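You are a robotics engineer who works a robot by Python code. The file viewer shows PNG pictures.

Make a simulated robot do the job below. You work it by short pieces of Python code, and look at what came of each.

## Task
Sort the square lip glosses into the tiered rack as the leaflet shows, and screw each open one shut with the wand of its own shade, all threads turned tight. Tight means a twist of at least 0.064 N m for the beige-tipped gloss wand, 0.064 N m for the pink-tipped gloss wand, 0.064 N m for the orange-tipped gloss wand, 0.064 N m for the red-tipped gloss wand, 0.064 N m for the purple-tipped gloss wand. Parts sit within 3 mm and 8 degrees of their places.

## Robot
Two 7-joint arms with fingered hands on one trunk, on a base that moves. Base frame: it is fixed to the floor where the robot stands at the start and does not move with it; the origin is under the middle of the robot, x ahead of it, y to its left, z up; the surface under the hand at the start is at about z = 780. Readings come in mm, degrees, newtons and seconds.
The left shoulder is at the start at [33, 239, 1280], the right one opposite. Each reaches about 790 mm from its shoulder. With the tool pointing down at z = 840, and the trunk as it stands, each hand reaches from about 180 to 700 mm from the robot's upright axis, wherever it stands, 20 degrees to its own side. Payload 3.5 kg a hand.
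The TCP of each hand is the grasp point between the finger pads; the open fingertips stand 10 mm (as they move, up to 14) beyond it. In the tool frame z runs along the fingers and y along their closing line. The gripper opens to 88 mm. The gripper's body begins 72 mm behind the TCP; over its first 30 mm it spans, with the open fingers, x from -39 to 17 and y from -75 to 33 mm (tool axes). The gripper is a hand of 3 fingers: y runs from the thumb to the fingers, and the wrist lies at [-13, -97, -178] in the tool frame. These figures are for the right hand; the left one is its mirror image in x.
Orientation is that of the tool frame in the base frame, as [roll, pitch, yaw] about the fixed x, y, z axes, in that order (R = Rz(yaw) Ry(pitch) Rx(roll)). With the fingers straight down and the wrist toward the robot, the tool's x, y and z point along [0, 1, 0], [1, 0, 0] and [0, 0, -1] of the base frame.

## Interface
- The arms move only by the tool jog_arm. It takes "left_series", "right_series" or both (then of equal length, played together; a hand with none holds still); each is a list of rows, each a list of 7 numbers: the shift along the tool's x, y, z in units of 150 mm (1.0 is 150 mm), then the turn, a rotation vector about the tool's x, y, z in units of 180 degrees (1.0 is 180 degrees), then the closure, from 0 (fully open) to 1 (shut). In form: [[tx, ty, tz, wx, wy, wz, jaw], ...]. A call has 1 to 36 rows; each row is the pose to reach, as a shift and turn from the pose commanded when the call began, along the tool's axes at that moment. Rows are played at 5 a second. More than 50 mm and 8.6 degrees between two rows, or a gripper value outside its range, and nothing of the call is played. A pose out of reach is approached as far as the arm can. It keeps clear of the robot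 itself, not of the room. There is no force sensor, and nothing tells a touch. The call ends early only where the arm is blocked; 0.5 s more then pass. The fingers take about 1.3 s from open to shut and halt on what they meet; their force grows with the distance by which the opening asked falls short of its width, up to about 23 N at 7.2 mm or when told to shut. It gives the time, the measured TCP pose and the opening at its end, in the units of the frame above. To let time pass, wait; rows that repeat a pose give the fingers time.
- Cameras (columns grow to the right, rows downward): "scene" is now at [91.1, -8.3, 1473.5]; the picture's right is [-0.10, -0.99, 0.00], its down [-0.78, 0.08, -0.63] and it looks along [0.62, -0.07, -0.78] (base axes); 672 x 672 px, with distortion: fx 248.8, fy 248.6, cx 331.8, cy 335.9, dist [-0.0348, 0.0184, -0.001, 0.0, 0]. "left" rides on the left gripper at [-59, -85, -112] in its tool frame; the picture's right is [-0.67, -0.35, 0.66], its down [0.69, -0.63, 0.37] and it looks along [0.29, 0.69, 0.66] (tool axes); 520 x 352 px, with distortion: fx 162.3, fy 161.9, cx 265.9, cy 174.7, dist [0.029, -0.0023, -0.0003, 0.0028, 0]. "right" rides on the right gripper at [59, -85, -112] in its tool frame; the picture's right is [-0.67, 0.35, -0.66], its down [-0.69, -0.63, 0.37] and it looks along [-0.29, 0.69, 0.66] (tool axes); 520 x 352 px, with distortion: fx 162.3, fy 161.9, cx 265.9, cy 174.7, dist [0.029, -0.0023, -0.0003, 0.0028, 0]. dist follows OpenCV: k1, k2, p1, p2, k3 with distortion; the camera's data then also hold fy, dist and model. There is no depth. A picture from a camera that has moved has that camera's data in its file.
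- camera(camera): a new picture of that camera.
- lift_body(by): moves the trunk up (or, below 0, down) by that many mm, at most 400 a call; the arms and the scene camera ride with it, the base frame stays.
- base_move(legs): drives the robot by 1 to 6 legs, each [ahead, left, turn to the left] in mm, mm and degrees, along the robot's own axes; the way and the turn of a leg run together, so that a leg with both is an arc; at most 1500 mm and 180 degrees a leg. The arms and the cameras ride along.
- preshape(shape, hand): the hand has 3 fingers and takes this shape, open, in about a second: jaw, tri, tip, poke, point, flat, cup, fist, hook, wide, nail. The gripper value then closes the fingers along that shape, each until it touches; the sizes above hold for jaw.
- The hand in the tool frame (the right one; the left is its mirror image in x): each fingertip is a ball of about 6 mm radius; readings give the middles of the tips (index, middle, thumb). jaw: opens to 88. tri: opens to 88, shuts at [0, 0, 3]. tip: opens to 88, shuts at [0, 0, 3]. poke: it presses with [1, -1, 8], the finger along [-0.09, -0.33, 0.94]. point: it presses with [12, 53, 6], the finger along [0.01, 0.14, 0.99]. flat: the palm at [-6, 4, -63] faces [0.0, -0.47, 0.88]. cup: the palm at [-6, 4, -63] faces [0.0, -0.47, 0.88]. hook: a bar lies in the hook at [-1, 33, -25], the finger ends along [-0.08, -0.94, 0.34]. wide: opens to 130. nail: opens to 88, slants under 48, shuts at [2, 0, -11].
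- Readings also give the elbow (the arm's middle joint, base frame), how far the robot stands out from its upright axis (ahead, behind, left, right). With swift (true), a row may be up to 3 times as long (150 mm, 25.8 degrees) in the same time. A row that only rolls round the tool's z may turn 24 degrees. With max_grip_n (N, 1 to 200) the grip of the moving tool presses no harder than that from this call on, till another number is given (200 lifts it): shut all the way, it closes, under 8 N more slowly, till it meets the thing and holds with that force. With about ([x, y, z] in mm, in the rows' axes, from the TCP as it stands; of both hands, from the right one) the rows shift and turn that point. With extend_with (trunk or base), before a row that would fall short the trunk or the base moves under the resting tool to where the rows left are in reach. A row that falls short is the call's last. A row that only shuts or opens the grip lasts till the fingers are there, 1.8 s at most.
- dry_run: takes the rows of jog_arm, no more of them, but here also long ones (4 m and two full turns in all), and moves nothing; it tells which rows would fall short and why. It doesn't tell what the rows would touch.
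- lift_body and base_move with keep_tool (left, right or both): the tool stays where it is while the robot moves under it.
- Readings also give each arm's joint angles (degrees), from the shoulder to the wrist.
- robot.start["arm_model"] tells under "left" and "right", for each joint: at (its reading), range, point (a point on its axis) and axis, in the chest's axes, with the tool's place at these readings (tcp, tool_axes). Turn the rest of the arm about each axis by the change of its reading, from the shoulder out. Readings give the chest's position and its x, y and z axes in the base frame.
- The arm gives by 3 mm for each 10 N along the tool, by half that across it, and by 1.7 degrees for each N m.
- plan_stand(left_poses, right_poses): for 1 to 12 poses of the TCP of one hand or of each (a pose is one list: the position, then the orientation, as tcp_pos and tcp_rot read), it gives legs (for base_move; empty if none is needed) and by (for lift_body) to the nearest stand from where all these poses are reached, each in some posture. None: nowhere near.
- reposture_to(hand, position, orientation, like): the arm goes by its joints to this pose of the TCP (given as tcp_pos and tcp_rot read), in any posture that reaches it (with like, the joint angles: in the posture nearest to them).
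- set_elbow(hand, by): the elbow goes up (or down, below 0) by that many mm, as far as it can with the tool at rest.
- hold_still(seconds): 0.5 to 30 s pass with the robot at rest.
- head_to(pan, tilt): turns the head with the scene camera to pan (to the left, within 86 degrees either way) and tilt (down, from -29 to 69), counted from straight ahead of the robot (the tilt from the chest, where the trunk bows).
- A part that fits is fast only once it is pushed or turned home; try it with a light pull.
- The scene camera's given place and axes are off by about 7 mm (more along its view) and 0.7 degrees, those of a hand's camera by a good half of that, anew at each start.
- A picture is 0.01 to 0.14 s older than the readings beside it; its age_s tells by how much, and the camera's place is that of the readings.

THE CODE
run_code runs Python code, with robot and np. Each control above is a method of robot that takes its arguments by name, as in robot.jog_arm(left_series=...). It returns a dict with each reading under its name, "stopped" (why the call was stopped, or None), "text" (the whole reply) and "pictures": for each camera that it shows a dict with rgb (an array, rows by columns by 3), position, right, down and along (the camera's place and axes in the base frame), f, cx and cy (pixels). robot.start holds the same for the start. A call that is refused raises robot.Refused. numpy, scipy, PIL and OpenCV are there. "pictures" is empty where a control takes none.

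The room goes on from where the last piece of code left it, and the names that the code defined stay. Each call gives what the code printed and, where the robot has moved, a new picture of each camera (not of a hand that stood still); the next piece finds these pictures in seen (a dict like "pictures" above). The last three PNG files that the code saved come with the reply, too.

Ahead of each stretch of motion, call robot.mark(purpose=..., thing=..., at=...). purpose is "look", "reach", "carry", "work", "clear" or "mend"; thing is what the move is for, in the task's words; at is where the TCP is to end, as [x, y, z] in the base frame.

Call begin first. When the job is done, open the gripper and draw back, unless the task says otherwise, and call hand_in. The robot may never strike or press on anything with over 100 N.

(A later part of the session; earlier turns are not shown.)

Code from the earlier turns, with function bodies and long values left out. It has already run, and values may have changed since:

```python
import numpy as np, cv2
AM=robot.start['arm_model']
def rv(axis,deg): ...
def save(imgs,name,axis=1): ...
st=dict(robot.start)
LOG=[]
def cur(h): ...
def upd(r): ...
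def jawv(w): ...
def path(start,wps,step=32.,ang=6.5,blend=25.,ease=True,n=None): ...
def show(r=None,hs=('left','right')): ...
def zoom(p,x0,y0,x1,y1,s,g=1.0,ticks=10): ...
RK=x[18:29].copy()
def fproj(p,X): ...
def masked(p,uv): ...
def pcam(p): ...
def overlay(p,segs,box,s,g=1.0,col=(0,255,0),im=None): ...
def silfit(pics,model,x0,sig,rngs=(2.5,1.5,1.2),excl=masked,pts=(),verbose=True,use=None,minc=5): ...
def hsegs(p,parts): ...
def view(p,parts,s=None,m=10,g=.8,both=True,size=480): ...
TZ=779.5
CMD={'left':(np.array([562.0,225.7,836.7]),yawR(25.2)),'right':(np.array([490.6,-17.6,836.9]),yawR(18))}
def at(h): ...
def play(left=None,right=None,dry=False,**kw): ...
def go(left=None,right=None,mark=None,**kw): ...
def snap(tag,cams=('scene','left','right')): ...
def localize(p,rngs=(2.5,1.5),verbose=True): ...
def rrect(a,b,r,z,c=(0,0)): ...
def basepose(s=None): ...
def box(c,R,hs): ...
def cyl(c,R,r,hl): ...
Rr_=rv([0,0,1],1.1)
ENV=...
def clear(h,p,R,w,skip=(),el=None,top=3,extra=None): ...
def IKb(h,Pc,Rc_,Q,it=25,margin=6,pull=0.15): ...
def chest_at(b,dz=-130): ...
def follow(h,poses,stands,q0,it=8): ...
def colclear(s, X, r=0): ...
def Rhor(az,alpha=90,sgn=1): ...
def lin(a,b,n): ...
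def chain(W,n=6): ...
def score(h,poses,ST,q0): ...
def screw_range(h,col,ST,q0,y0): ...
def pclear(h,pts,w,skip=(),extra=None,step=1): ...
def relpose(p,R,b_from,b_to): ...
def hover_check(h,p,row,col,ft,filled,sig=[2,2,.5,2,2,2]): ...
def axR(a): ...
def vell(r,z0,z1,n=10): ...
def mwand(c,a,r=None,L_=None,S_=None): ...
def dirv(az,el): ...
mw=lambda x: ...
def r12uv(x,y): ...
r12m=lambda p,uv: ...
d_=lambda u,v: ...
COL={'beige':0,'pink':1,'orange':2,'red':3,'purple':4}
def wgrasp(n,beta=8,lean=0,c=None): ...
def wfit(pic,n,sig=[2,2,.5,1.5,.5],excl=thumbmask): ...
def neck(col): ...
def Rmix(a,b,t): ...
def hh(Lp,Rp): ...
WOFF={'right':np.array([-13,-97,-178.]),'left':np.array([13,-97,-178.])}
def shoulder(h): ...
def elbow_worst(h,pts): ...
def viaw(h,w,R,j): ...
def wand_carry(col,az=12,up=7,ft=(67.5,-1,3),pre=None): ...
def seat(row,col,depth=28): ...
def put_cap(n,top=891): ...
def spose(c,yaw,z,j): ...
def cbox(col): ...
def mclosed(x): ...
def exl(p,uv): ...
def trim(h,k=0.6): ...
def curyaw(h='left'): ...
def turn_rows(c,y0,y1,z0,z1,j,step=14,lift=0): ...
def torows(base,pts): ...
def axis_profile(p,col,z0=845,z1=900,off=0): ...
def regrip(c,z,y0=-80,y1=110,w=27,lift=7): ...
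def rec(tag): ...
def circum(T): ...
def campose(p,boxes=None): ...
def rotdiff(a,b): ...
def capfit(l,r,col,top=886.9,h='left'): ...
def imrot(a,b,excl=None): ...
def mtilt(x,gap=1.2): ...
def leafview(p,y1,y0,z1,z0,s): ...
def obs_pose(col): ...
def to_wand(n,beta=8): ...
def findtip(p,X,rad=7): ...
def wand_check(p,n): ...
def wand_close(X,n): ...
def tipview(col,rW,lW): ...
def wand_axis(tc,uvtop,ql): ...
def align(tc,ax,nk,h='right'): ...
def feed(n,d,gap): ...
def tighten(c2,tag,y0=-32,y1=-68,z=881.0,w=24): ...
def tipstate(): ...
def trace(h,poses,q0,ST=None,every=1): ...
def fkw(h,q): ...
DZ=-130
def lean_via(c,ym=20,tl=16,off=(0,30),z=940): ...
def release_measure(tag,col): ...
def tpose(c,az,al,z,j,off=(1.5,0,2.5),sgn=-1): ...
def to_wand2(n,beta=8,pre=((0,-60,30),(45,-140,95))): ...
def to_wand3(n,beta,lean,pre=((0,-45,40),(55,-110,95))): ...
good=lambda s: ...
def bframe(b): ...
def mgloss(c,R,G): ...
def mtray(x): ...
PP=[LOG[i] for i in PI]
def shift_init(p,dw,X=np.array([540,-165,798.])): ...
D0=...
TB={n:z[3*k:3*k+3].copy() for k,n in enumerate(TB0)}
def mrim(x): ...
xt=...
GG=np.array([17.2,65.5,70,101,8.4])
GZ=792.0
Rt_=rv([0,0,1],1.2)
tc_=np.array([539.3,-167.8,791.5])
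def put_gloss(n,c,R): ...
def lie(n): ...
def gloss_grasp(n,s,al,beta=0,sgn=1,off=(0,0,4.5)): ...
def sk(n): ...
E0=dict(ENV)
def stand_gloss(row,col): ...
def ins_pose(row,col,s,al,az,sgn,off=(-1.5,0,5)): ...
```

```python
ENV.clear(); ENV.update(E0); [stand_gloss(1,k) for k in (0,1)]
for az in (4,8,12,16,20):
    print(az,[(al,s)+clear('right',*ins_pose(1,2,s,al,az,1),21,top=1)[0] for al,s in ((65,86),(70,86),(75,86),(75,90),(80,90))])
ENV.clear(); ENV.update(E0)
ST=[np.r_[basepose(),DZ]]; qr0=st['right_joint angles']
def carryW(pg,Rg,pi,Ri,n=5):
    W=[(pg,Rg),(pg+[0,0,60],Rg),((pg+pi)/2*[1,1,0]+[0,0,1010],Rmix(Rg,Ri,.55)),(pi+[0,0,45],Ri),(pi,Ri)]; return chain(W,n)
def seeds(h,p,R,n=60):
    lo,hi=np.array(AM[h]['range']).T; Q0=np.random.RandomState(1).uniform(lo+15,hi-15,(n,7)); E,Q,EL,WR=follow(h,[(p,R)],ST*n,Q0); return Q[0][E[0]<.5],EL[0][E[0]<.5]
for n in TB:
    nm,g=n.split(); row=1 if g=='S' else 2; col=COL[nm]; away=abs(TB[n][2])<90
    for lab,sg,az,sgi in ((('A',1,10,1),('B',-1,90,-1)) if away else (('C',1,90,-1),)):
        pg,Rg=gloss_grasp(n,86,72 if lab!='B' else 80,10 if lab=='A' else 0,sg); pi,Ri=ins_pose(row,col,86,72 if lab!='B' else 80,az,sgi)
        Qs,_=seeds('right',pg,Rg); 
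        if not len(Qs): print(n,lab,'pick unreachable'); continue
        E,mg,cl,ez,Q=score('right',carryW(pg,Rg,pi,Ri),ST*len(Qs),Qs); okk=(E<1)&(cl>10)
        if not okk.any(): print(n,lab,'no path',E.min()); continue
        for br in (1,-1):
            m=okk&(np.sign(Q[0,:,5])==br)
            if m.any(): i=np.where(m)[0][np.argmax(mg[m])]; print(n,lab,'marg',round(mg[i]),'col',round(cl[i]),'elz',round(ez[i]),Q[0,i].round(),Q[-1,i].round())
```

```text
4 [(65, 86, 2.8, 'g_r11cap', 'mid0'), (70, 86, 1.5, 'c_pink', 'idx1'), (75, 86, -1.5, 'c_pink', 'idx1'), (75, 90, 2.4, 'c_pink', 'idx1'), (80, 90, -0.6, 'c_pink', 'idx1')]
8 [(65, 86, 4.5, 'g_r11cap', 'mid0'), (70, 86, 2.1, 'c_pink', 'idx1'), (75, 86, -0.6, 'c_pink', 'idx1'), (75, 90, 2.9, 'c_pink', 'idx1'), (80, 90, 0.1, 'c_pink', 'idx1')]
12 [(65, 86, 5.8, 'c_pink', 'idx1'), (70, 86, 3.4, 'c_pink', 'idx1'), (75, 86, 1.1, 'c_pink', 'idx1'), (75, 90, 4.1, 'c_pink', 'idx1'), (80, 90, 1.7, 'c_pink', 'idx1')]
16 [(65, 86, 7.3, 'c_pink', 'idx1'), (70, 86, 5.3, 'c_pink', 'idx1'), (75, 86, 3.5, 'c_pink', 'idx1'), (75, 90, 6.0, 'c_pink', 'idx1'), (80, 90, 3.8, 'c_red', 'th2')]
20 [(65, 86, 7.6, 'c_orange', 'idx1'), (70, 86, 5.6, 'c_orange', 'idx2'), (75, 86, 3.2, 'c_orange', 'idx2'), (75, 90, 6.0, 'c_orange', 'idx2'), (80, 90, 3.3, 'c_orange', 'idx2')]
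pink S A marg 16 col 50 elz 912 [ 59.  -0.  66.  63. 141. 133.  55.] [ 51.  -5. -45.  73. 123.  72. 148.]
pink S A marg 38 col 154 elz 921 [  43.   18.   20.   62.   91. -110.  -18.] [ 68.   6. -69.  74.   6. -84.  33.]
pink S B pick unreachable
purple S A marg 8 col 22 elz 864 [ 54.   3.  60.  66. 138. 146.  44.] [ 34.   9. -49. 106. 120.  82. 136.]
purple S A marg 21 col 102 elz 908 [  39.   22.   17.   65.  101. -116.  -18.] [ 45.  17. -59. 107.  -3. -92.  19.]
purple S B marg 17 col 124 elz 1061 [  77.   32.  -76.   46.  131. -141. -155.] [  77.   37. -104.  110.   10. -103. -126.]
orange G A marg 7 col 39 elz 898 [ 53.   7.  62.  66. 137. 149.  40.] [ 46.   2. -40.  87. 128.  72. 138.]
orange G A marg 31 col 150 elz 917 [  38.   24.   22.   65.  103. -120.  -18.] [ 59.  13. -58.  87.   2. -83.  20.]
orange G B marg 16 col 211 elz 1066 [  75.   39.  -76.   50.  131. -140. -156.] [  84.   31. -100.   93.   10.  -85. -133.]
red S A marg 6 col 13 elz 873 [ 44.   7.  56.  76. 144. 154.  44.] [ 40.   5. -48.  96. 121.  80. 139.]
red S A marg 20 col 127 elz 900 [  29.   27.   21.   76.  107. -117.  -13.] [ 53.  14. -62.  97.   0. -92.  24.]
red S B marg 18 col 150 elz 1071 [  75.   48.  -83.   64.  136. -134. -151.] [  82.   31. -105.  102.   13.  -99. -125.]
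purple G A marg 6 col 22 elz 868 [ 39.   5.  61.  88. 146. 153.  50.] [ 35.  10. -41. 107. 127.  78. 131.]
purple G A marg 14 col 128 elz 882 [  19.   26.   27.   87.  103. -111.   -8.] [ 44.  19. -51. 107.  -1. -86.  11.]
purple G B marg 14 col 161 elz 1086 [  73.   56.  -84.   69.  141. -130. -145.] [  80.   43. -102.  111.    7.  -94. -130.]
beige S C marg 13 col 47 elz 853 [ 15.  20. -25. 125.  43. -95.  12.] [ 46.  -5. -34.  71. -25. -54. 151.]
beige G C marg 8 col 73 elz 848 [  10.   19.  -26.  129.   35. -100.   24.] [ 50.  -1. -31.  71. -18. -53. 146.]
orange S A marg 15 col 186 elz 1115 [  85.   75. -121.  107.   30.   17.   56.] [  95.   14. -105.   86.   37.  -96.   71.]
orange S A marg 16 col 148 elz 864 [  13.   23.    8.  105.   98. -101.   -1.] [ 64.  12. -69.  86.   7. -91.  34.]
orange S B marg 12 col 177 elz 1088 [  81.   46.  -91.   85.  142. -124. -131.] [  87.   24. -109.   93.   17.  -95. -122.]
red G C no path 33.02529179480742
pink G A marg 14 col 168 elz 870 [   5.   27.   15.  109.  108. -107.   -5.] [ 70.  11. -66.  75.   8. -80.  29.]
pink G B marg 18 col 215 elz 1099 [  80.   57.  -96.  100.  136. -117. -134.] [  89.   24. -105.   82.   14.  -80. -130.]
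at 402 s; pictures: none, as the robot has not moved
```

```python
def pick_clear(n,s,al,beta,sgn=1,oz=5.5,w=22,up=4.5):
    p,R=gloss_grasp(n,s,al,beta,sgn,off=(-1.5,0,oz)); skp=['g_'+n,'table']
    a=clear('right',p,R,15.5,skip=skp,top=1)[0]; b=clear('right',p+[0,0,up],R,w,skip=skp,top=1)[0]; return min(a,b)
ORDER=[c_+' '+g for g in 'SG' for c_ in COL]
E0=dict(ENV)
for n in ORDER:
    print(n)
    for s in (90,84,77)+((58,) if n=='purple G' else ()):
        print('  ',s,[(al,)+max((pick_clear(n,s,al,b)[0],b,pick_clear(n,s,al,b)[1][:10],pick_clear(n,s,al,b)[2]) for b in ((-8,0,8,16) if abs(TB[n][2])>90 or n=='purple G' else (6,10,14,18))) for al in (66,72,78)])
    ENV.pop('g_'+n); ENV.pop('g_'+n+'cap')
ENV.clear(); ENV.update(E0)
```

```text
beige S
   90 [(66, -1.9, 0, 'trayL', 'idx0'), (72, -1.6, 0, 'g_beige Gc', 'th0'), (78, -1.4, 0, 'g_beige Gc', 'th0')]
   84 [(66, -2.1, 0, 'trayL', 'idx0'), (72, -1.2, 0, 'trayL', 'idx0'), (78, -0.4, 0, 'g_beige Gc', 'th0')]
   77 [(66, -1.2, 8, 'g_beige Gc', 'th0'), (72, -1.0, 8, 'g_beige Gc', 'th0'), (78, -0.5, 0, 'trayL', 'idx0')]
pink S
   90 [(66, -2.1, 14, 'trayL', 'mid0'), (72, 0.1, 18, 'trayL', 'mid0'), (78, 0.8, 18, 'trayL', 'mid0')]
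   84 [(66, -0.5, 18, 'trayL', 'mid0'), (72, 0.3, 18, 'trayL', 'mid0'), (78, 1.0, 18, 'trayL', 'mid0')]
   77 [(66, -0.3, 18, 'trayL', 'mid0'), (72, 0.5, 18, 'trayL', 'mid0'), (78, 1.2, 18, 'trayL', 'mid0')]
orange S
   90 [(66, -0.8, 14, 'g_beige G', 'mid0'), (72, -0.6, 14, 'g_beige G', 'mid0'), (78, -0.4, 14, 'g_beige G', 'mid0')]
   84 [(66, -2.3, 18, 'g_beige G', 'mid0'), (72, -2.0, 18, 'g_red G', 'th0'), (78, -1.9, 18, 'g_red G', 'th0')]
   77 [(66, -2.3, 18, 'g_red G', 'th0'), (72, -2.2, 18, 'g_red G', 'th0'), (78, -1.3, 14, 'g_beige G', 'mid0')]
red S
   90 [(66, 4.0, 10, 'g_orange G', 'mid0'), (72, 3.9, 10, 'trayfloor', 'th0'), (78, 3.9, 10, 'trayfloor', 'th0')]
   84 [(66, 3.6, 10, 'g_orange G', 'mid0'), (72, 3.3, 10, 'g_orange G', 'idx0'), (78, 2.9, 14, 'trayfloor', 'th0')]
   77 [(66, 3.1, 10, 'g_orange G', 'mid0'), (72, 3.0, 14, 'trayfloor', 'th0'), (78, 2.9, 14, 'trayfloor', 'th0')]
purple S
   90 [(66, 4.0, 10, 'trayfloor', 'th0'), (72, 4.1, 6, 'trayfloor', 'mid0'), (78, 4.9, 6, 'trayfloor', 'th0')]
   84 [(66, 3.3, 10, 'g_orange G', 'th0'), (72, 3.5, 6, 'g_orange G', 'th0'), (78, 3.1, 6, 'g_orange G', 'th0')]
   77 [(66, 2.2, 6, 'g_orange G', 'th0'), (72, 2.3, 6, 'g_orange G', 'th0'), (78, 2.3, 6, 'g_orange G', 'th0')]
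beige G
   90 [(66, 2.2, 0, 'trayfloor', 'idx0'), (72, 3.1, 8, 'trayF', 'th1'), (78, 3.8, 8, 'trayfloor', 'th0')]
   84 [(66, 3.2, 8, 'trayfloor', 'th0'), (72, 3.5, 8, 'trayfloor', 'th0'), (78, 3.8, 8, 'trayfloor', 'th0')]
   77 [(66, 3.2, 8, 'trayfloor', 'th0'), (72, 3.5, 8, 'trayfloor', 'th0'), (78, 3.8, 8, 'trayfloor', 'th0')]
pink G
   90 [(66, -3.3, 6, 'g_red G', 'mid0'), (72, -2.2, 6, 'g_red G', 'mid0'), (78, -1.8, 6, 'trayR', 'th0')]
   84 [(66, -3.1, 6, 'g_red G', 'mid0'), (72, -1.9, 6, 'g_red G', 'mid0'), (78, -1.8, 6, 'trayR', 'th0')]
   77 [(66, -2.8, 6, 'g_red G', 'mid0'), (72, -1.9, 6, 'trayR', 'th0'), (78, -1.8, 6, 'trayR', 'th0')]
orange G
   90 [(66, -3.6, 18, 'trayB', 'mid0'), (72, -3.0, 18, 'trayB', 'mid0'), (78, -2.0, 18, 'trayB', 'mid0')]
   84 [(66, 1.6, 18, 'trayB', 'mid0'), (72, 2.4, 14, 'trayB', 'mid0'), (78, 3.3, 10, 'trayB', 'mid0')]
   77 [(66, 4.0, 10, 'trayfloor', 'th0'), (72, 4.1, 6, 'trayfloor', 'mid0'), (78, 4.9, 6, 'trayfloor', 'th0')]
red G
   90 [(66, 3.2, 8, 'trayfloor', 'th0'), (72, 3.5, 8, 'trayfloor', 'th0'), (78, 3.8, 8, 'trayfloor', 'th0')]
   84 [(66, 3.2, 8, 'trayfloor', 'th0'), (72, 3.5, 8, 'trayfloor', 'th0'), (78, 3.8, 8, 'trayfloor', 'th0')]
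   77 [(66, 3.2, 8, 'trayfloor', 'th0'), (72, 3.5, 8, 'trayfloor', 'th0'), (78, 3.8, 8, 'trayfloor', 'th0')]
purple G
   90 [(66, -6.4, -8, 'trayR', 'th0'), (72, -6.4, -8, 'trayR', 'th0'), (78, -6.4, -8, 'trayR', 'th0')]
   84 [(66, -6.1, -8, 'trayR', 'th0'), (72, -6.0, -8, 'trayR', 'th0'), (78, -5.9, -8, 'trayR', 'th0')]
   77 [(66, -4.7, -8, 'trayR', 'th0'), (72, -4.6, -8, 'trayR', 'th0'), (78, -4.5, -8, 'trayR', 'th0')]
   58 [(66, -1.3, -8, 'trayR', 'th0'), (72, -1.1, -8, 'trayR', 'th0'), (78, -1.0, -8, 'trayR', 'th0')]
at 402 s; pictures: none, as the robot has not moved
```

```python
GP={'beige S':(84,74,0),'pink S':(85,72,17),'orange S':(89,72,14),'red S':(87,69,12),'purple S':(87,69,11),'beige G':(85,72,4),'red G':(85,72,4),'pink G':(87,72,10),'orange G':(84,70,13)}
def hover_pose(n,up=32): p,R=gloss_grasp(n,*GP[n],off=(-1.5,0,5.5)); return p+[0,0,up],R
ph,Rh=hover_pose('beige S',45); p0,R0=CMD['right']; j=jawv(22)
Rp=path(at('right'),[(p0+[-5,-70,25],R0,j),(np.array([370,-20,925.]),Rmix(R0,Rh,.45),j),(ph+[0,0,25],Rmix(R0,Rh,.95),j),(ph,Rh,j)],step=36,ang=6.8)
AL=46; cb=np.array([0.7,0.9]); cc_=lambda k:seat(0,k)[:2]+cb
pl,Rl=CMD['left']; jl=jawv(27)
Lp=[(pl,Rl,jawv(22)),(pl+[0,0,5],Rl,jawv(22))]+path((pl+[0,0,5],Rl,jawv(22)),[(pl+[0,0,18],Rl,jawv(24)),spose(cc_(1),-25,906,jl),tpose(cc_(1),103,AL,897,jl)],step=25,ang=5.0)
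print(len(Lp),len(Rp),hh(Lp,Rp),pclear('left',Lp[3:],27),pclear('right',Rp,22),elbow_worst('right',Rp),play(Lp,Rp,dry=True))
allp=[tpose(cc_(k),az,AL,877.5,jl) for k in (1,0,2,3,4) for az in (104,78)]
print(play(Lp[::2]+allp,None,dry=True),hh(allp,[Rp[-1]]),elbow_worst('left',allp))
print([round(float(colclear(np.r_[basepose(),DZ],(p+R@WOFF['left'])[None],47)[0])) for p,R,_ in allp])
print(trace('right',Rp[::3]+[Rp[-1]],st['right_joint angles'])[-1])
```

```text
27 18 (54, 0) (0, (5.5, 'c_pink', 'idx0')) (17, (30.9, 'trayL', 'idx0')) (array([ 288., -393.,  841.,  302.]), np.float64(283.0), np.float64(551.0)) True
dry 24 left hand would fall short: row 22, 23, 24 (row 22: the arm would meet the other arm; short by 1.0 mm and 20.0 degrees; the last pose is in reach with the trunk moved by -50.0 mm; with extend_with the robot looks for a place from which the rows are in reach)
left fingertips at the last pose, as now bent (base frame): [[414.0, 42.0, 872.0], [411.0, 52.0, 883.0], [389.0, 47.0, 875.0]]
False (34, 8) (array([ 42., -71., 857., 368.]), np.float64(368.0), np.float64(442.0))
[251, 243, 275, 270, 227, 217, 204, 194, 181, 172]
0 0.0 [  67.  -15.  -85.   54.   -3. -106.   47.] [ 312. -183.  973.]
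1 0.0 [  59.   -4.  -82.   80.   -4. -119.   41.] [ 357. -224.  940.]
2 0.0 [  49.    6.  -70.  108.    4. -123.   36.] [ 388. -280.  909.]
3 0.0 [  38.   11.  -56.  126.   18. -125.   32.] [ 392. -334.  883.]
4 0.0 [  30.   18.  -40.  133.   37. -119.   30.] [ 401. -390.  872.]
5 0.0 [  23.   24.  -25.  132.   55. -110.   26.] [ 407. -439.  872.]
6 0.0 [  21.   23.  -24.  129.   55. -106.   23.] [ 399. -446.  868.]
[  21.23   23.4   -24.19  129.17   54.77 -106.24   23.37]
at 402 s; pictures: scene
```

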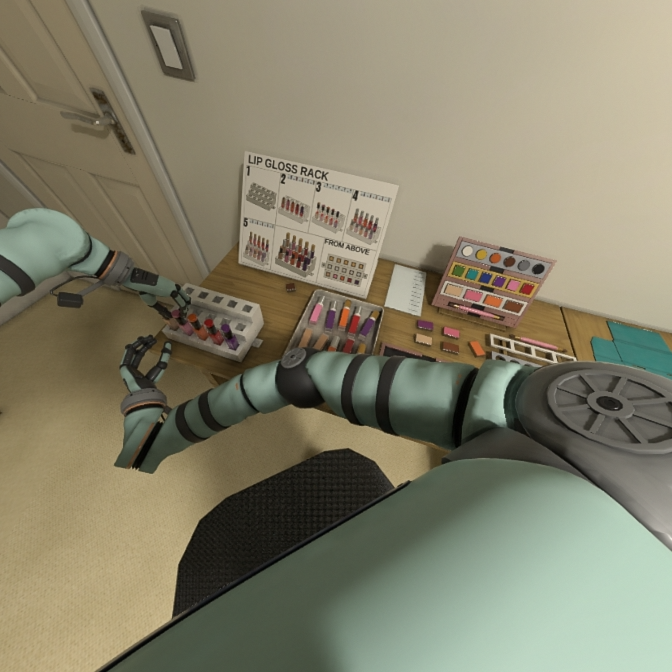

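```python
Rp=[at('right')]+Rp
go(Lp,Rp,mark=('reach','pink-tipped gloss wand')); a=snap('slant0'); show()
allp=[tpose(cc_(k),az,AL,877.5,jl) for k in (1,0,2,3,4) for az in (104,78)]; print(play(allp,None,dry=True))
p=a['left']; p['boxes']=[cbox(k) for k in range(5)]; localize(p); p['boxes']=[]
M=[V for k in range(5) for V in mclosed(np.r_[seat(0,k),RK[2],seat(0,k)[:2],2.5])]
save(overlay(p,hsegs(p,M),(200,110,400,290),5,.7),'a.png')
p=a['right']; save(overlay(p,hsegs(p,[V for n in TB for V in mgloss(*lie(n),GG)]),(100,60,380,330),3.5 if 0 else 3,.7),'b.png')
```

```text
left [400.4 165.8 898.9] err [-1.46 -0.91  1.24] [-0.05  0.2  -0.18] w 25.1 t 408.7
right [ 439.5 -100.7  840.2] err [-0.11  0.62 -1.67] [ 0.01 -0.2  -0.24] w 23.5 t 408.7
left [400.4, 165.8, 898.9] [-179.7, -46.0, 102.6] w 25.1 q [93.9, 37.7, -97.0, 101.8, 60.5, -99.3, 84.7] el [117.5, 172.7, 1153.0]
right [439.5, -100.7, 840.2] [-180.0, 16.2, -177.3] w 23.5 q [27.5, 36.6, -34.3, 130.5, 55.1, -98.1, 34.2] el [458.7, -463.5, 911.2]
t 408.7 chest [66.3, -290.9, 1144.8] base [54.6, -303.2, 43.2] stopped None
True
loc left [ 0.01 -0.51  0.64  0.24 -0.01  0.01] 94 0.75
at 409 s; pictures: scene, right, left, a.png, b.png
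```

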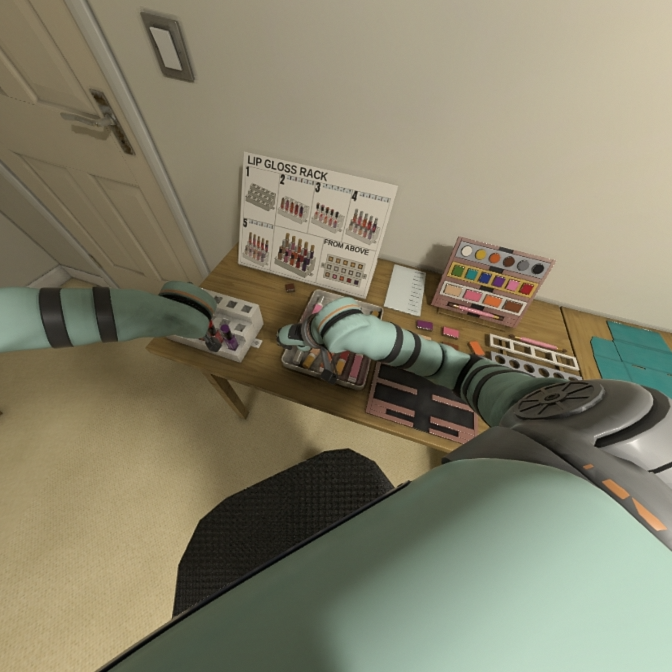

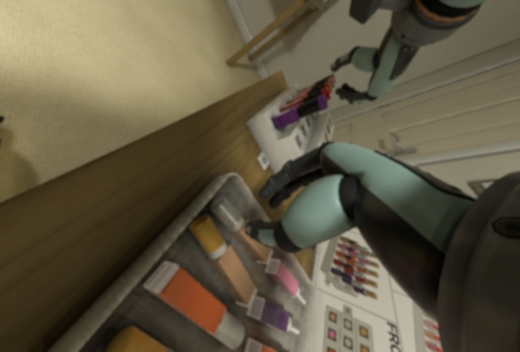

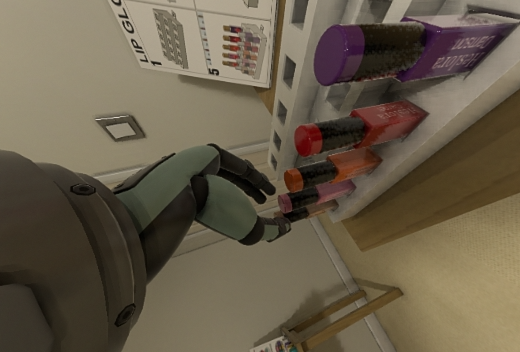

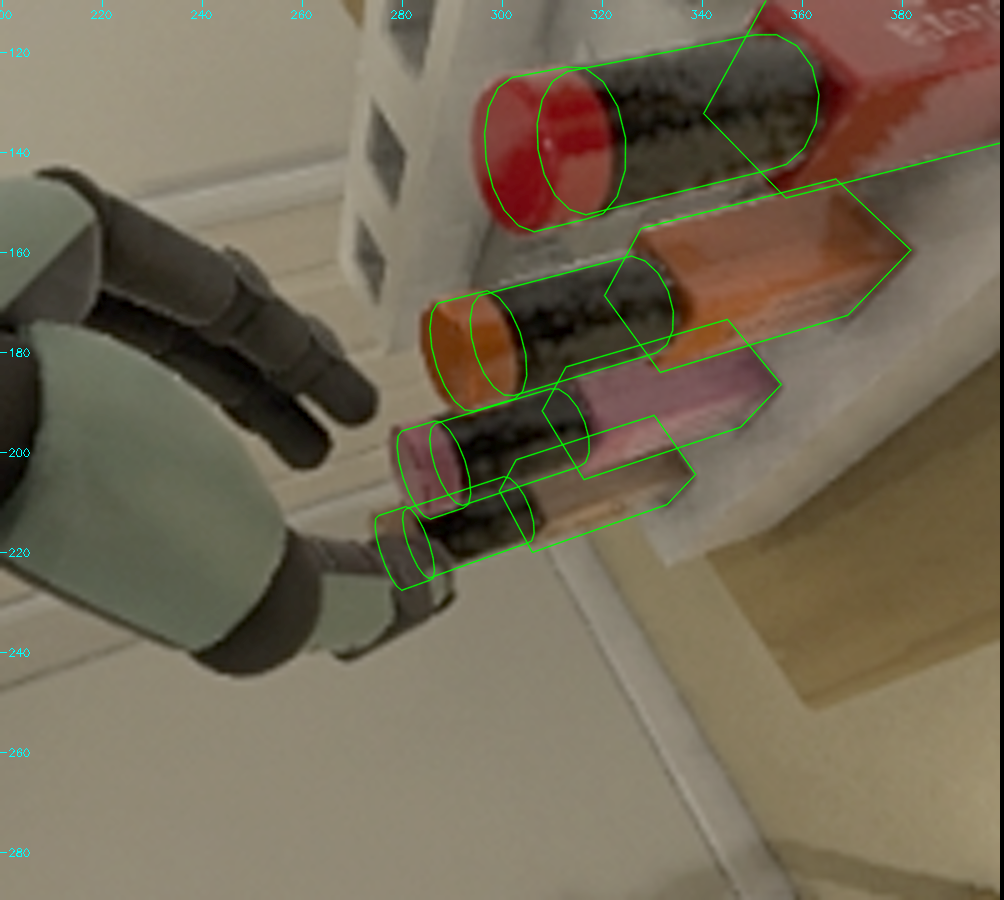

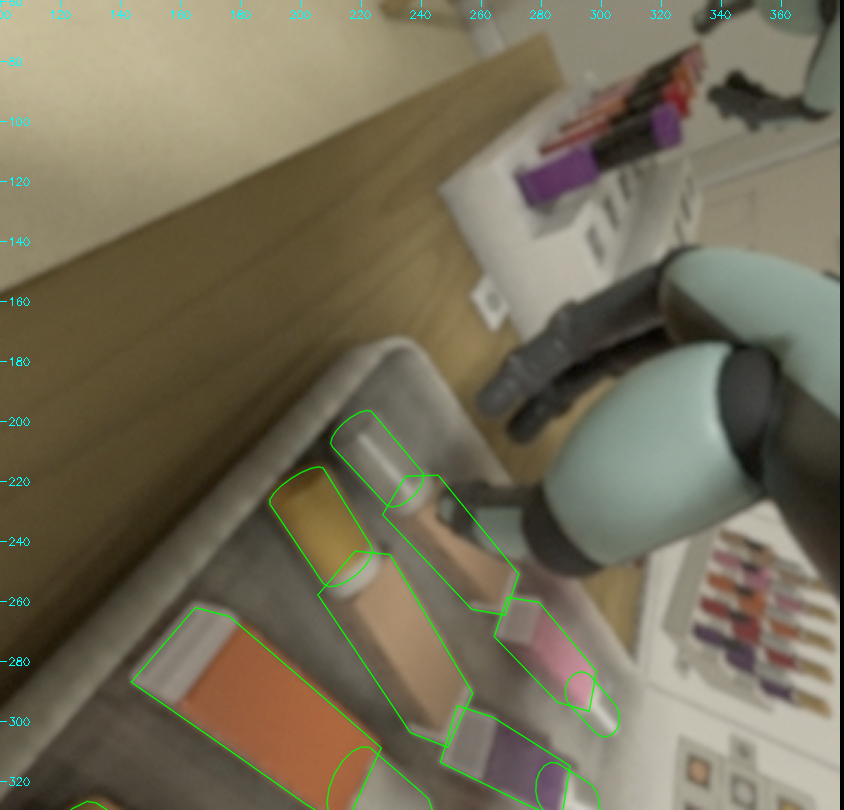

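```python
ZT=878.3; cb=np.array([1.2,0.9])
def slant_twist(k,a0=103,a1=81,pre=None,w=26):
    nm=[n for n in COL if COL[n]==k][0]+'-tipped gloss wand'; j=jawv(w); c=cc_(k)
    rows=(pre or [])+[tpose(c,a0,AL,ZT+7,j),tpose(c,a0,AL,ZT+1.5,j),tpose(c,a0,AL,ZT,j),tpose(c,a0,AL,ZT,1.)]
    go(rows,mark=('reach',nm),max_grip_n=200); T0=np.array(st['left_fingertips']); print('  tips',T0.tolist())
    assert 18<T0[:2,1].mean()-T0[2,1]<31
    n=int(np.ceil((a0-a1)/4.5)); go([tpose(c,az,AL,ZT,1.) for az in np.linspace(a0,a1,n+1)[1:]],mark=('work',nm))
    A=snap('sl%d'%k,('left',))['left']; print('  tips',st['left_fingertips']); return A
def slant_open(k,A,w=27):
    nm=[n for n in COL if COL[n]==k][0]+'-tipped gloss wand'
    p0,R0=CMD['left']; go([(p0,R0,jawv(w))],mark=('clear',nm)); B=snap('sl%do'%k,('left',))['left']; s,r,n,sd=imrot(A,B); T,R=cur('left')
    print('  rot',r,'TCP shift',(s+np.cross(np.radians(r),T-A['position'])).round(2),'torque',round(-r[2]/1.7,3)); save([zoom(A,230,150,370,260,5,.7),zoom(B,230,150,370,260,5,.7)],'a.png'); return -r[2]/1.7
A=slant_twist(1); slant_open(1,A)
```

```text
left [402.  165.4 879.9] err [-0.36 -1.31  0.94] [ 0.03 -0.14 -0.24] w 7.6 t 411.1
  tips [[-6.0, 9.1, 2.5], [9.9, 10.8, 4.5], [-0.5, -12.4, 1.9]]
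left [399.3 163.7 880.8] err [-1.98 -2.97  1.84] [-0.09  0.08  0.27] w 7.6 t 412.4
  tips [[-5.1, 9.3, 4.0], [9.9, 10.8, 4.5], [-1.7, -13.4, 1.4]]
left [401.3 165.1 880.2] err [ 0.02 -1.57  1.24] [0.02 0.14 0.04] w 26.2 t 413.7
  rot [ 0.07 -0.02 -0.17] TCP shift [ 0.    1.65 -0.18] torque 0.101
at 414 s; pictures: scene, left, a.png
```

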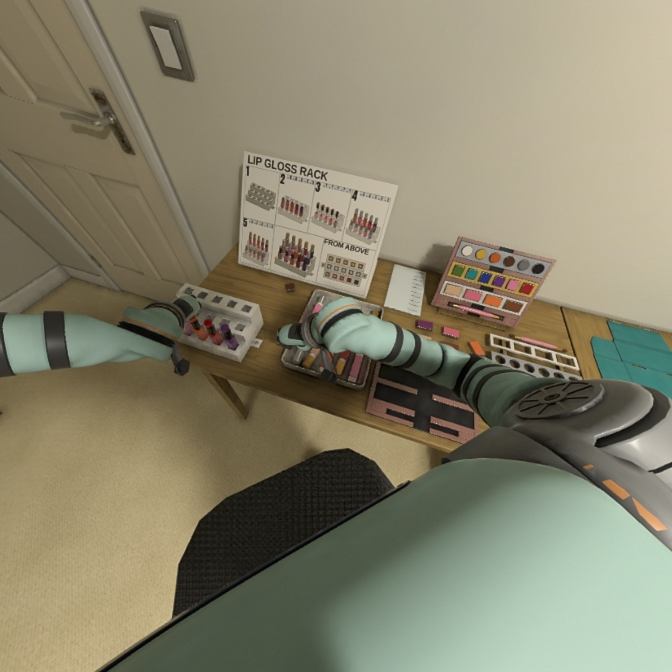

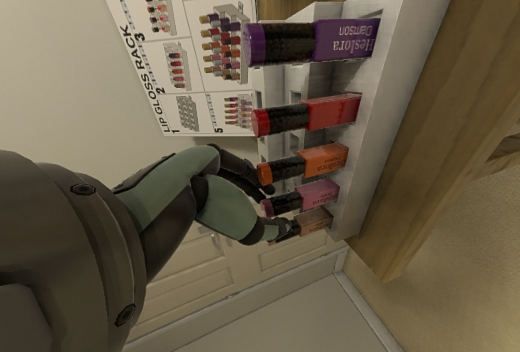

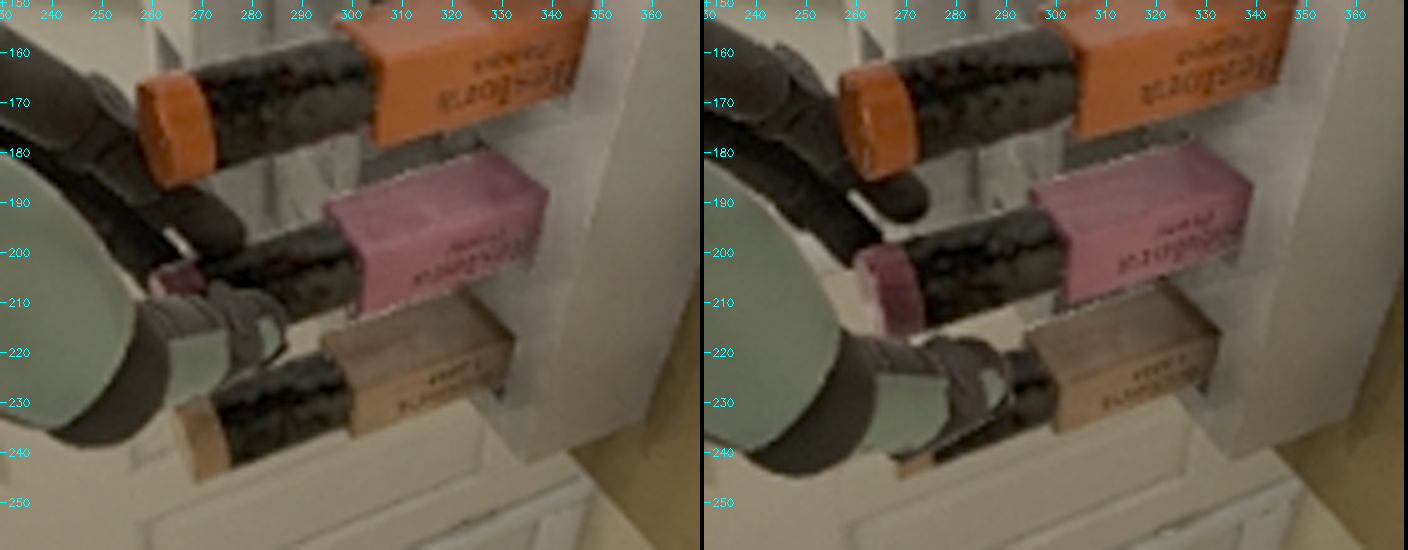

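```python
cb=np.array([1.0,3.2]); j=jawv(26)
def slant_twist(k,a0=104,a1=80,pre=None,w=26):
    nm=[n for n in COL if COL[n]==k][0]+'-tipped gloss wand'; j=jawv(w); c=cc_(k)
    rows=pre+[tpose(c,a0,AL,ZT,j),tpose(c,a0,AL,ZT,1.)]; c_=pclear('left',rows[:-1],w); print('clear',c_); assert c_[1][0]>1.5
    go(rows,mark=('reach',nm),max_grip_n=200); T0=np.array(st['left_fingertips']); print('  tips',T0.tolist())
    assert 18<T0[:2,1].mean()-T0[2,1]<31
    n=int(np.ceil((a0-a1)/4.5)); go([tpose(c,az,AL,ZT,1.) for az in np.linspace(a0,a1,n+1)[1:]],mark=('work',nm))
    A=snap('sl%d'%k,('left',))['left']; print('  tips',st['left_fingertips']); return A
A=slant_twist(1,pre=[tpose(cc_(1),az,AL,ZT,j) for az in (85,91,97,102)]); slant_open(1,A)
```

```text
clear (4, (2.6, 'c_pink', 'th0'))
left [400.7 167.  880.1] err [-1.51 -2.02  1.14] [ 0.11 -0.04  0.03] w 10.2 t 416.1
  tips [[-5.3, 12.4, 3.9], [9.2, 8.7, 3.0], [-0.6, -12.2, 2.0]]
left [399.5 169.1 880.4] err [-1.53  0.12  1.44] [ 0.19 -0.1   0.33] w 9.4 t 417.9
  tips [[-2.4, 13.4, 4.2], [8.8, 7.6, 2.7], [-0.5, -9.9, 1.6]]
left [399.8 168.4 878.7] err [-1.23 -0.58 -0.26] [ 0.2  -0.03  0.1 ] w 28.6 t 419.2
  rot [-0.   -0.01 -0.09] TCP shift [ 0.36 -0.48 -0.11] torque 0.054
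at 419 s; pictures: scene, a.png
```

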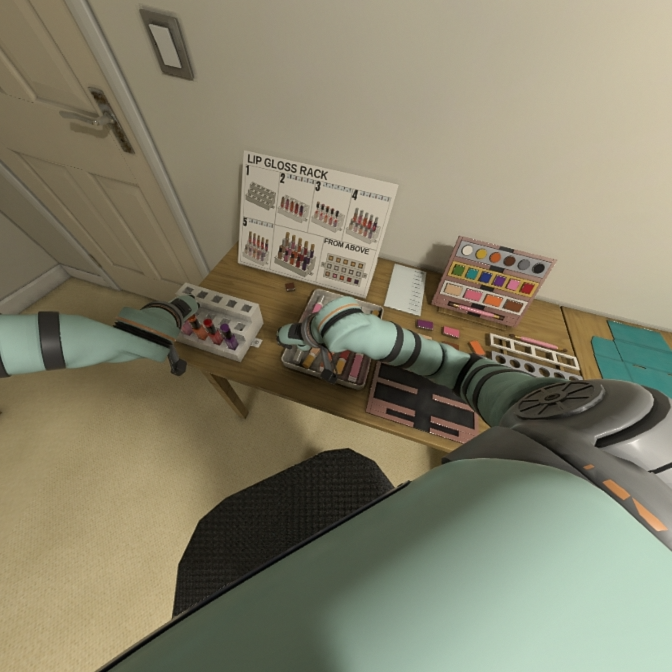

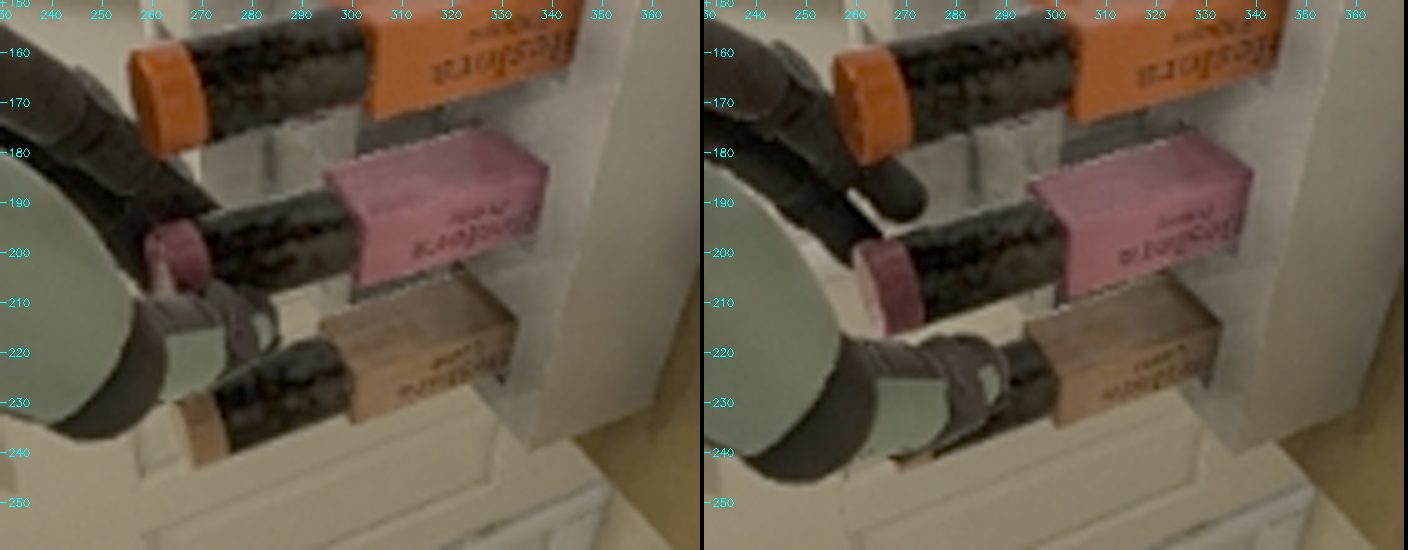

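```python
def unwrap(p,col,cxy=None,r=8.2,z0=853,z1=884,span=80,res=(0.25,2.0)):
    q=pcam(p); c=seat(0,col)[:2] if cxy is None else cxy; d=q['position'][:2]-c; a0=np.degrees(np.arctan2(d[1],d[0]))
    an=np.arange(round(a0/10)*10-span,round(a0/10)*10+span,res[1]); zs=np.arange(z1,z0,-res[0]); X=np.array([[c[0]+r*np.cos(np.radians(t)),c[1]+r*np.sin(np.radians(t)),z] for z in zs for t in an])
    m=fproj(q,X).reshape(len(zs),len(an),2).astype(np.float32); im=cv2.remap(p['rgb'],m[...,0],m[...,1],cv2.INTER_CUBIC); return cv2.resize(np.clip(im*3.2,0,255).astype(np.uint8),None,fx=4,fy=4,interpolation=cv2.INTER_CUBIC)
S_=[p for p in LOG if p['tag'] in('sl1','sl1o')]; print([p['tag'] for p in S_])
def br(p,b,s=12): return np.clip(zoom(p,*b,s,1,0)*3.0,0,255).astype(np.uint8)
save([np.concatenate([br(p,(262,185,308,222)) for p in S_[k:k+2]],1) for k in (0,2)],'a.png',axis=0)
save([np.concatenate([br(p,(262,150,308,187)) for p in S_[k:k+2]],1) for k in (0,2)],'b.png',axis=0)
```

```text
['sl1', 'sl1o', 'sl1', 'sl1o']
at 419 s; pictures: a.png, b.png
```

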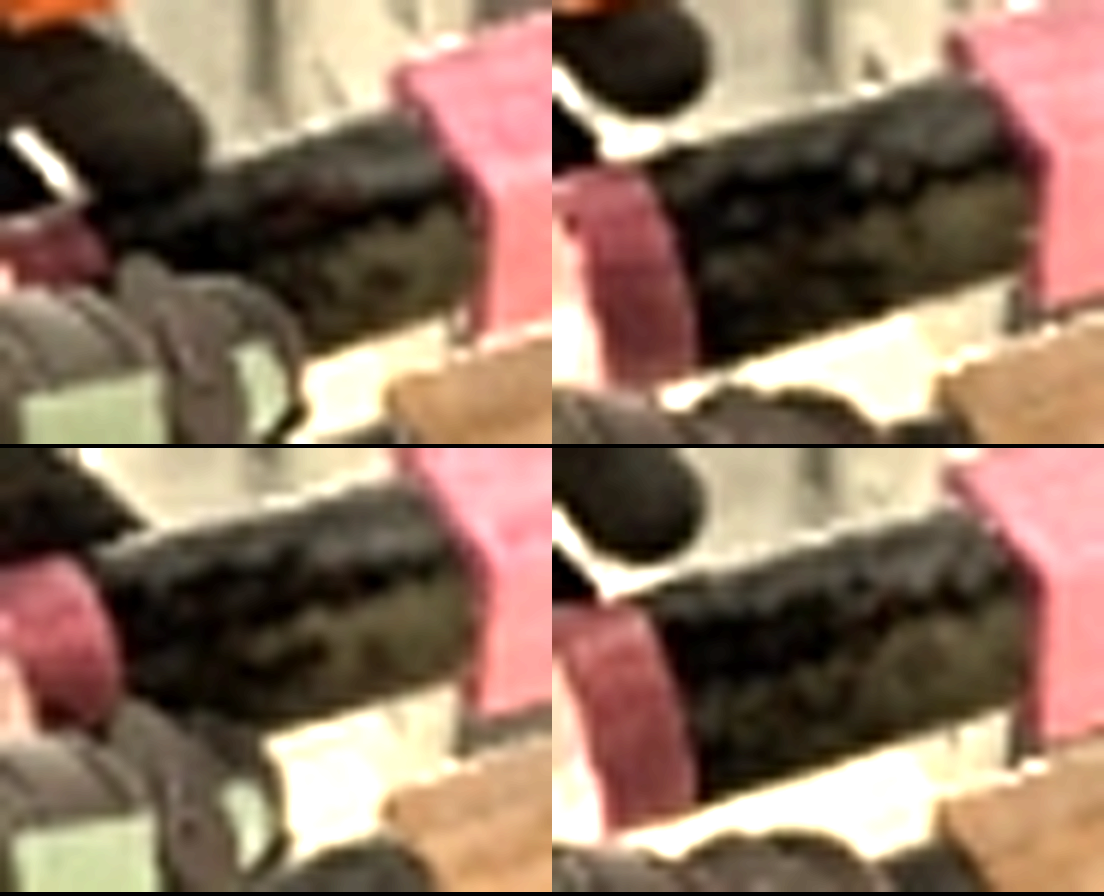

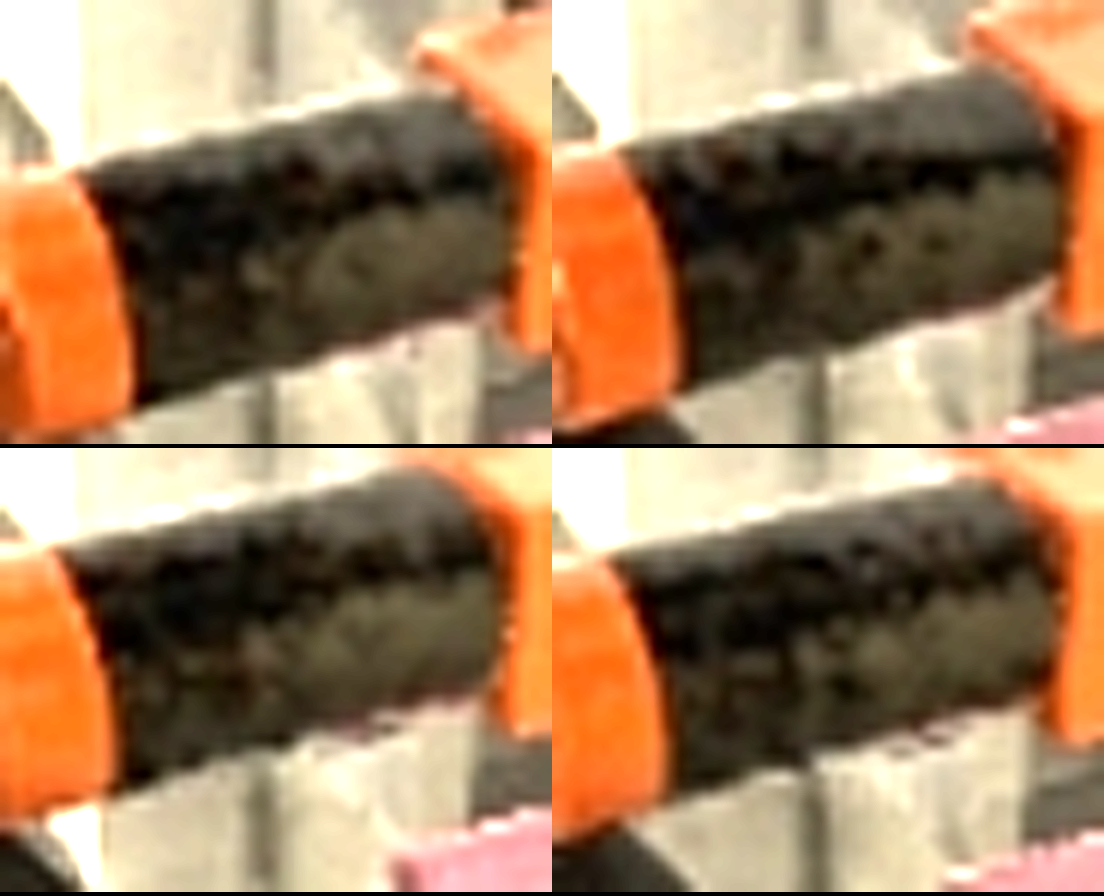

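```python
def slant_pre(k0,k,a1=80,a0=104,w=28,lift=13):
    j=jawv(w); c0,c=cc_(k0),cc_(k); W=[tpose(c0,a1+4,AL,ZT+lift,j),tpose((c0+c)/2,91,AL,ZT+lift+1,j),tpose(c,a0-4,AL,ZT+lift,j),tpose(c,a0,AL,ZT+1.5,jawv(26))]
    return path(at('left'),W,step=22,ang=6,blend=10)
cb=np.array([1.0,2.4]); k=0; nm='beige-tipped gloss wand'; j=jawv(26); c=cc_(k); a0,a1=104,80
rows=slant_pre(1,0)+[tpose(c,a0,AL,ZT,j),tpose(c,a0,AL,ZT,1.)]; c_=pclear('left',rows[:-1],26); print(len(rows),c_); assert c_[1][0]>1.5
go(rows,mark=('reach',nm),max_grip_n=200); print(st['left_fingertips']); C0=snap('b0',('left',))['left']
go([tpose(c,az,AL,ZT,1.) for az in np.linspace(a0,a1,4)[1:]],mark=('work',nm)); A0=snap('b1',('left',))['left']; t0=st['t']; print(st['left_fingertips'],A0['age_s'])
upd(robot.hold_still(seconds=1.0)); A1=snap('b2',('left',))['left']; print(st['t']-t0,st['left_fingertips'],imrot(A0,A1))
slant_open(0,A1)
```

```text
8 (5, (2.8, 'c_beige', 'th0'))
left [399.5 207.7 879.8] err [-1.93 -0.53  0.84] [0.18 0.12 0.07] w 14.6 t 421.9
[[-5.3, 12.0, 2.8], [9.1, 8.8, 4.1], [0.3, -15.4, 1.5]]
left [398.4 207.9 880.2] err [-1.85 -0.29  1.24] [-0.11 -0.05  0.03] w 11.3 t 423.1
[[-6.7, 12.2, 3.8], [8.8, 8.5, 3.4], [-3.3, -11.2, 1.1]] 0.027
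1.0 [[-2.7, 13.2, 2.8], [8.8, 8.5, 3.4], [-1.9, -11.7, 1.1]] (array([ 0.03, -0.72, -0.28]), array([-0.18,  0.24,  0.01]), 294, array([0.01, 0.01, 0.01]))
left [399.6 206.6 880.4] err [-0.65 -1.59  1.44] [-0.1   0.02  0.  ] w 28.1 t 425.3
  rot [ 0.11 -0.15 -0.12] TCP shift [0.09 0.24 0.4 ] torque 0.069
at 425 s; pictures: scene, left, a.png
```

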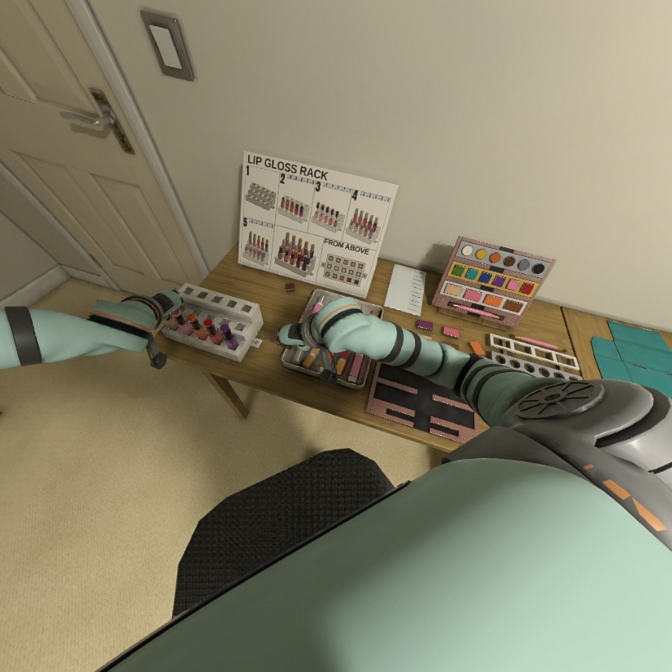

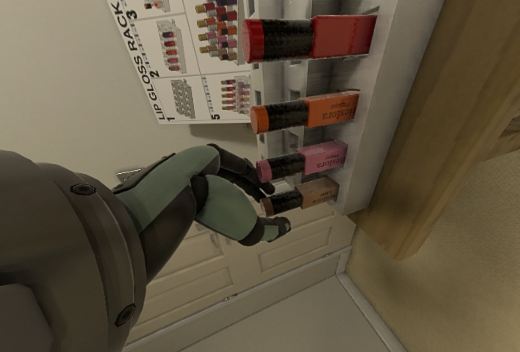

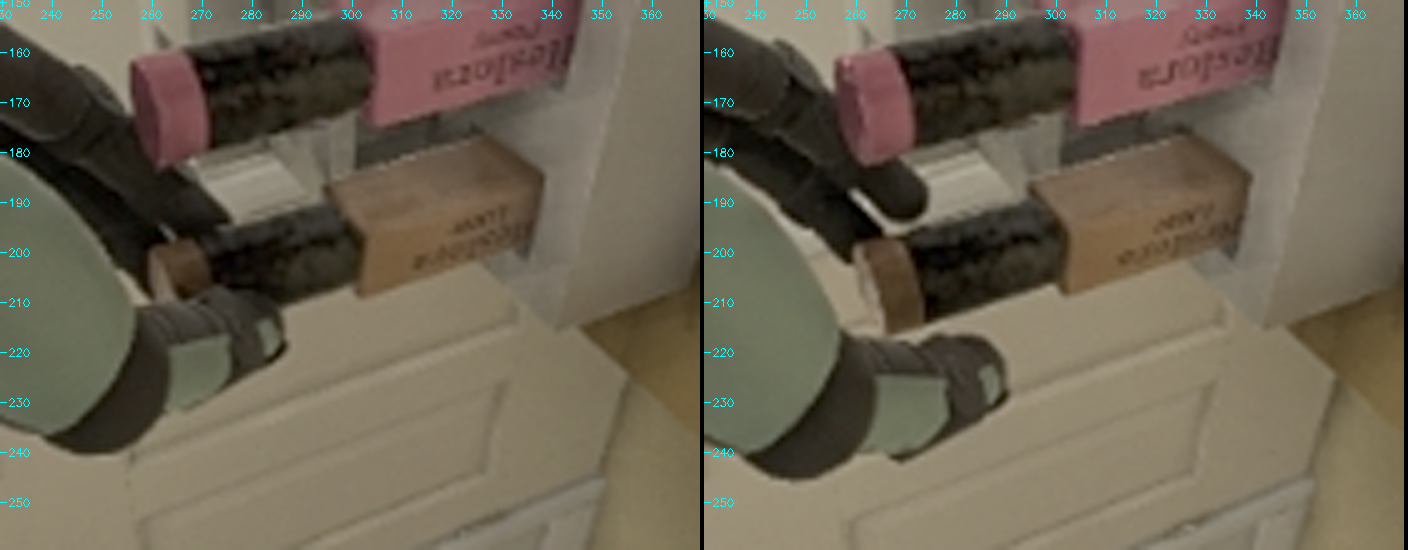

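```python
def slant2(k,pre,a0=115,a1=70,al=41,w=26,dy=0):
    nm=[n for n in COL if COL[n]==k][0]+'-tipped gloss wand'; j=jawv(w); c=cc_(k)
    rows=pre+[tpose(c,a0,al,ZT,j),tpose(c,a0,al,ZT,1.)]; c_=pclear('left',rows[:-1],w); n=int(np.ceil((a0-a1)/6.5)); tw=[tpose(c+[0,dy*t],a0+(a1-a0)*t,al,ZT,1.) for t in np.linspace(0,1,n+1)[1:]]
    c2_=pclear('left',tw,12,skip=['c_'+nm.split('-')[0]]); print('clear',c_,c2_); assert c_[1][0]>1.2 and c2_[1][0]>1.5
    go(rows,mark=('reach',nm),max_grip_n=200); T0=np.array(st['left_fingertips']); print('  tips',T0.tolist())
    assert 18<T0[:2,1].mean()-T0[2,1]<31
    go(tw,mark=('work',nm)); A=snap('sl%d'%k,('left',))['left']; print('  tips',st['left_fingertips']); return A
j=jawv(26); A=slant2(0,[tpose(cc_(0),az,al,ZT,j) for az,al in ((84,45),(91,44),(98,43),(105,42),(112,41))]); slant_open(0,A)
```

```text
clear (5, (2.4, 'c_beige', 'th0')) (6, (5.3, 'c_pink', 'idx1'))
left [401.2 207.8 880.1] err [-0.72 -0.67  0.9 ] [ 0.12 -0.03 -0.37] w 11.3 t 428.4
  tips [[-3.8, 11.8, 2.2], [9.4, 9.0, 2.3], [-0.9, -12.5, 2.4]]
left [399.4 208.6 880.9] err [-0.4   0.22  1.7 ] [ 0.23 -0.24  0.27] w 11.3 t 430.3
  tips [[-4.4, 14.0, 3.7], [9.1, 8.4, 3.4], [-5.6, -9.1, 1.3]]
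left [398.4 207.2 879.1] err [-1.4  -1.18 -0.1 ] [-0.05 -0.14  0.17] w 26.4 t 431.7
  rot [-0.07  0.01 -0.19] TCP shift [ 0.11 -0.37 -1.41] torque 0.111
at 432 s; pictures: scene, left, a.png
```

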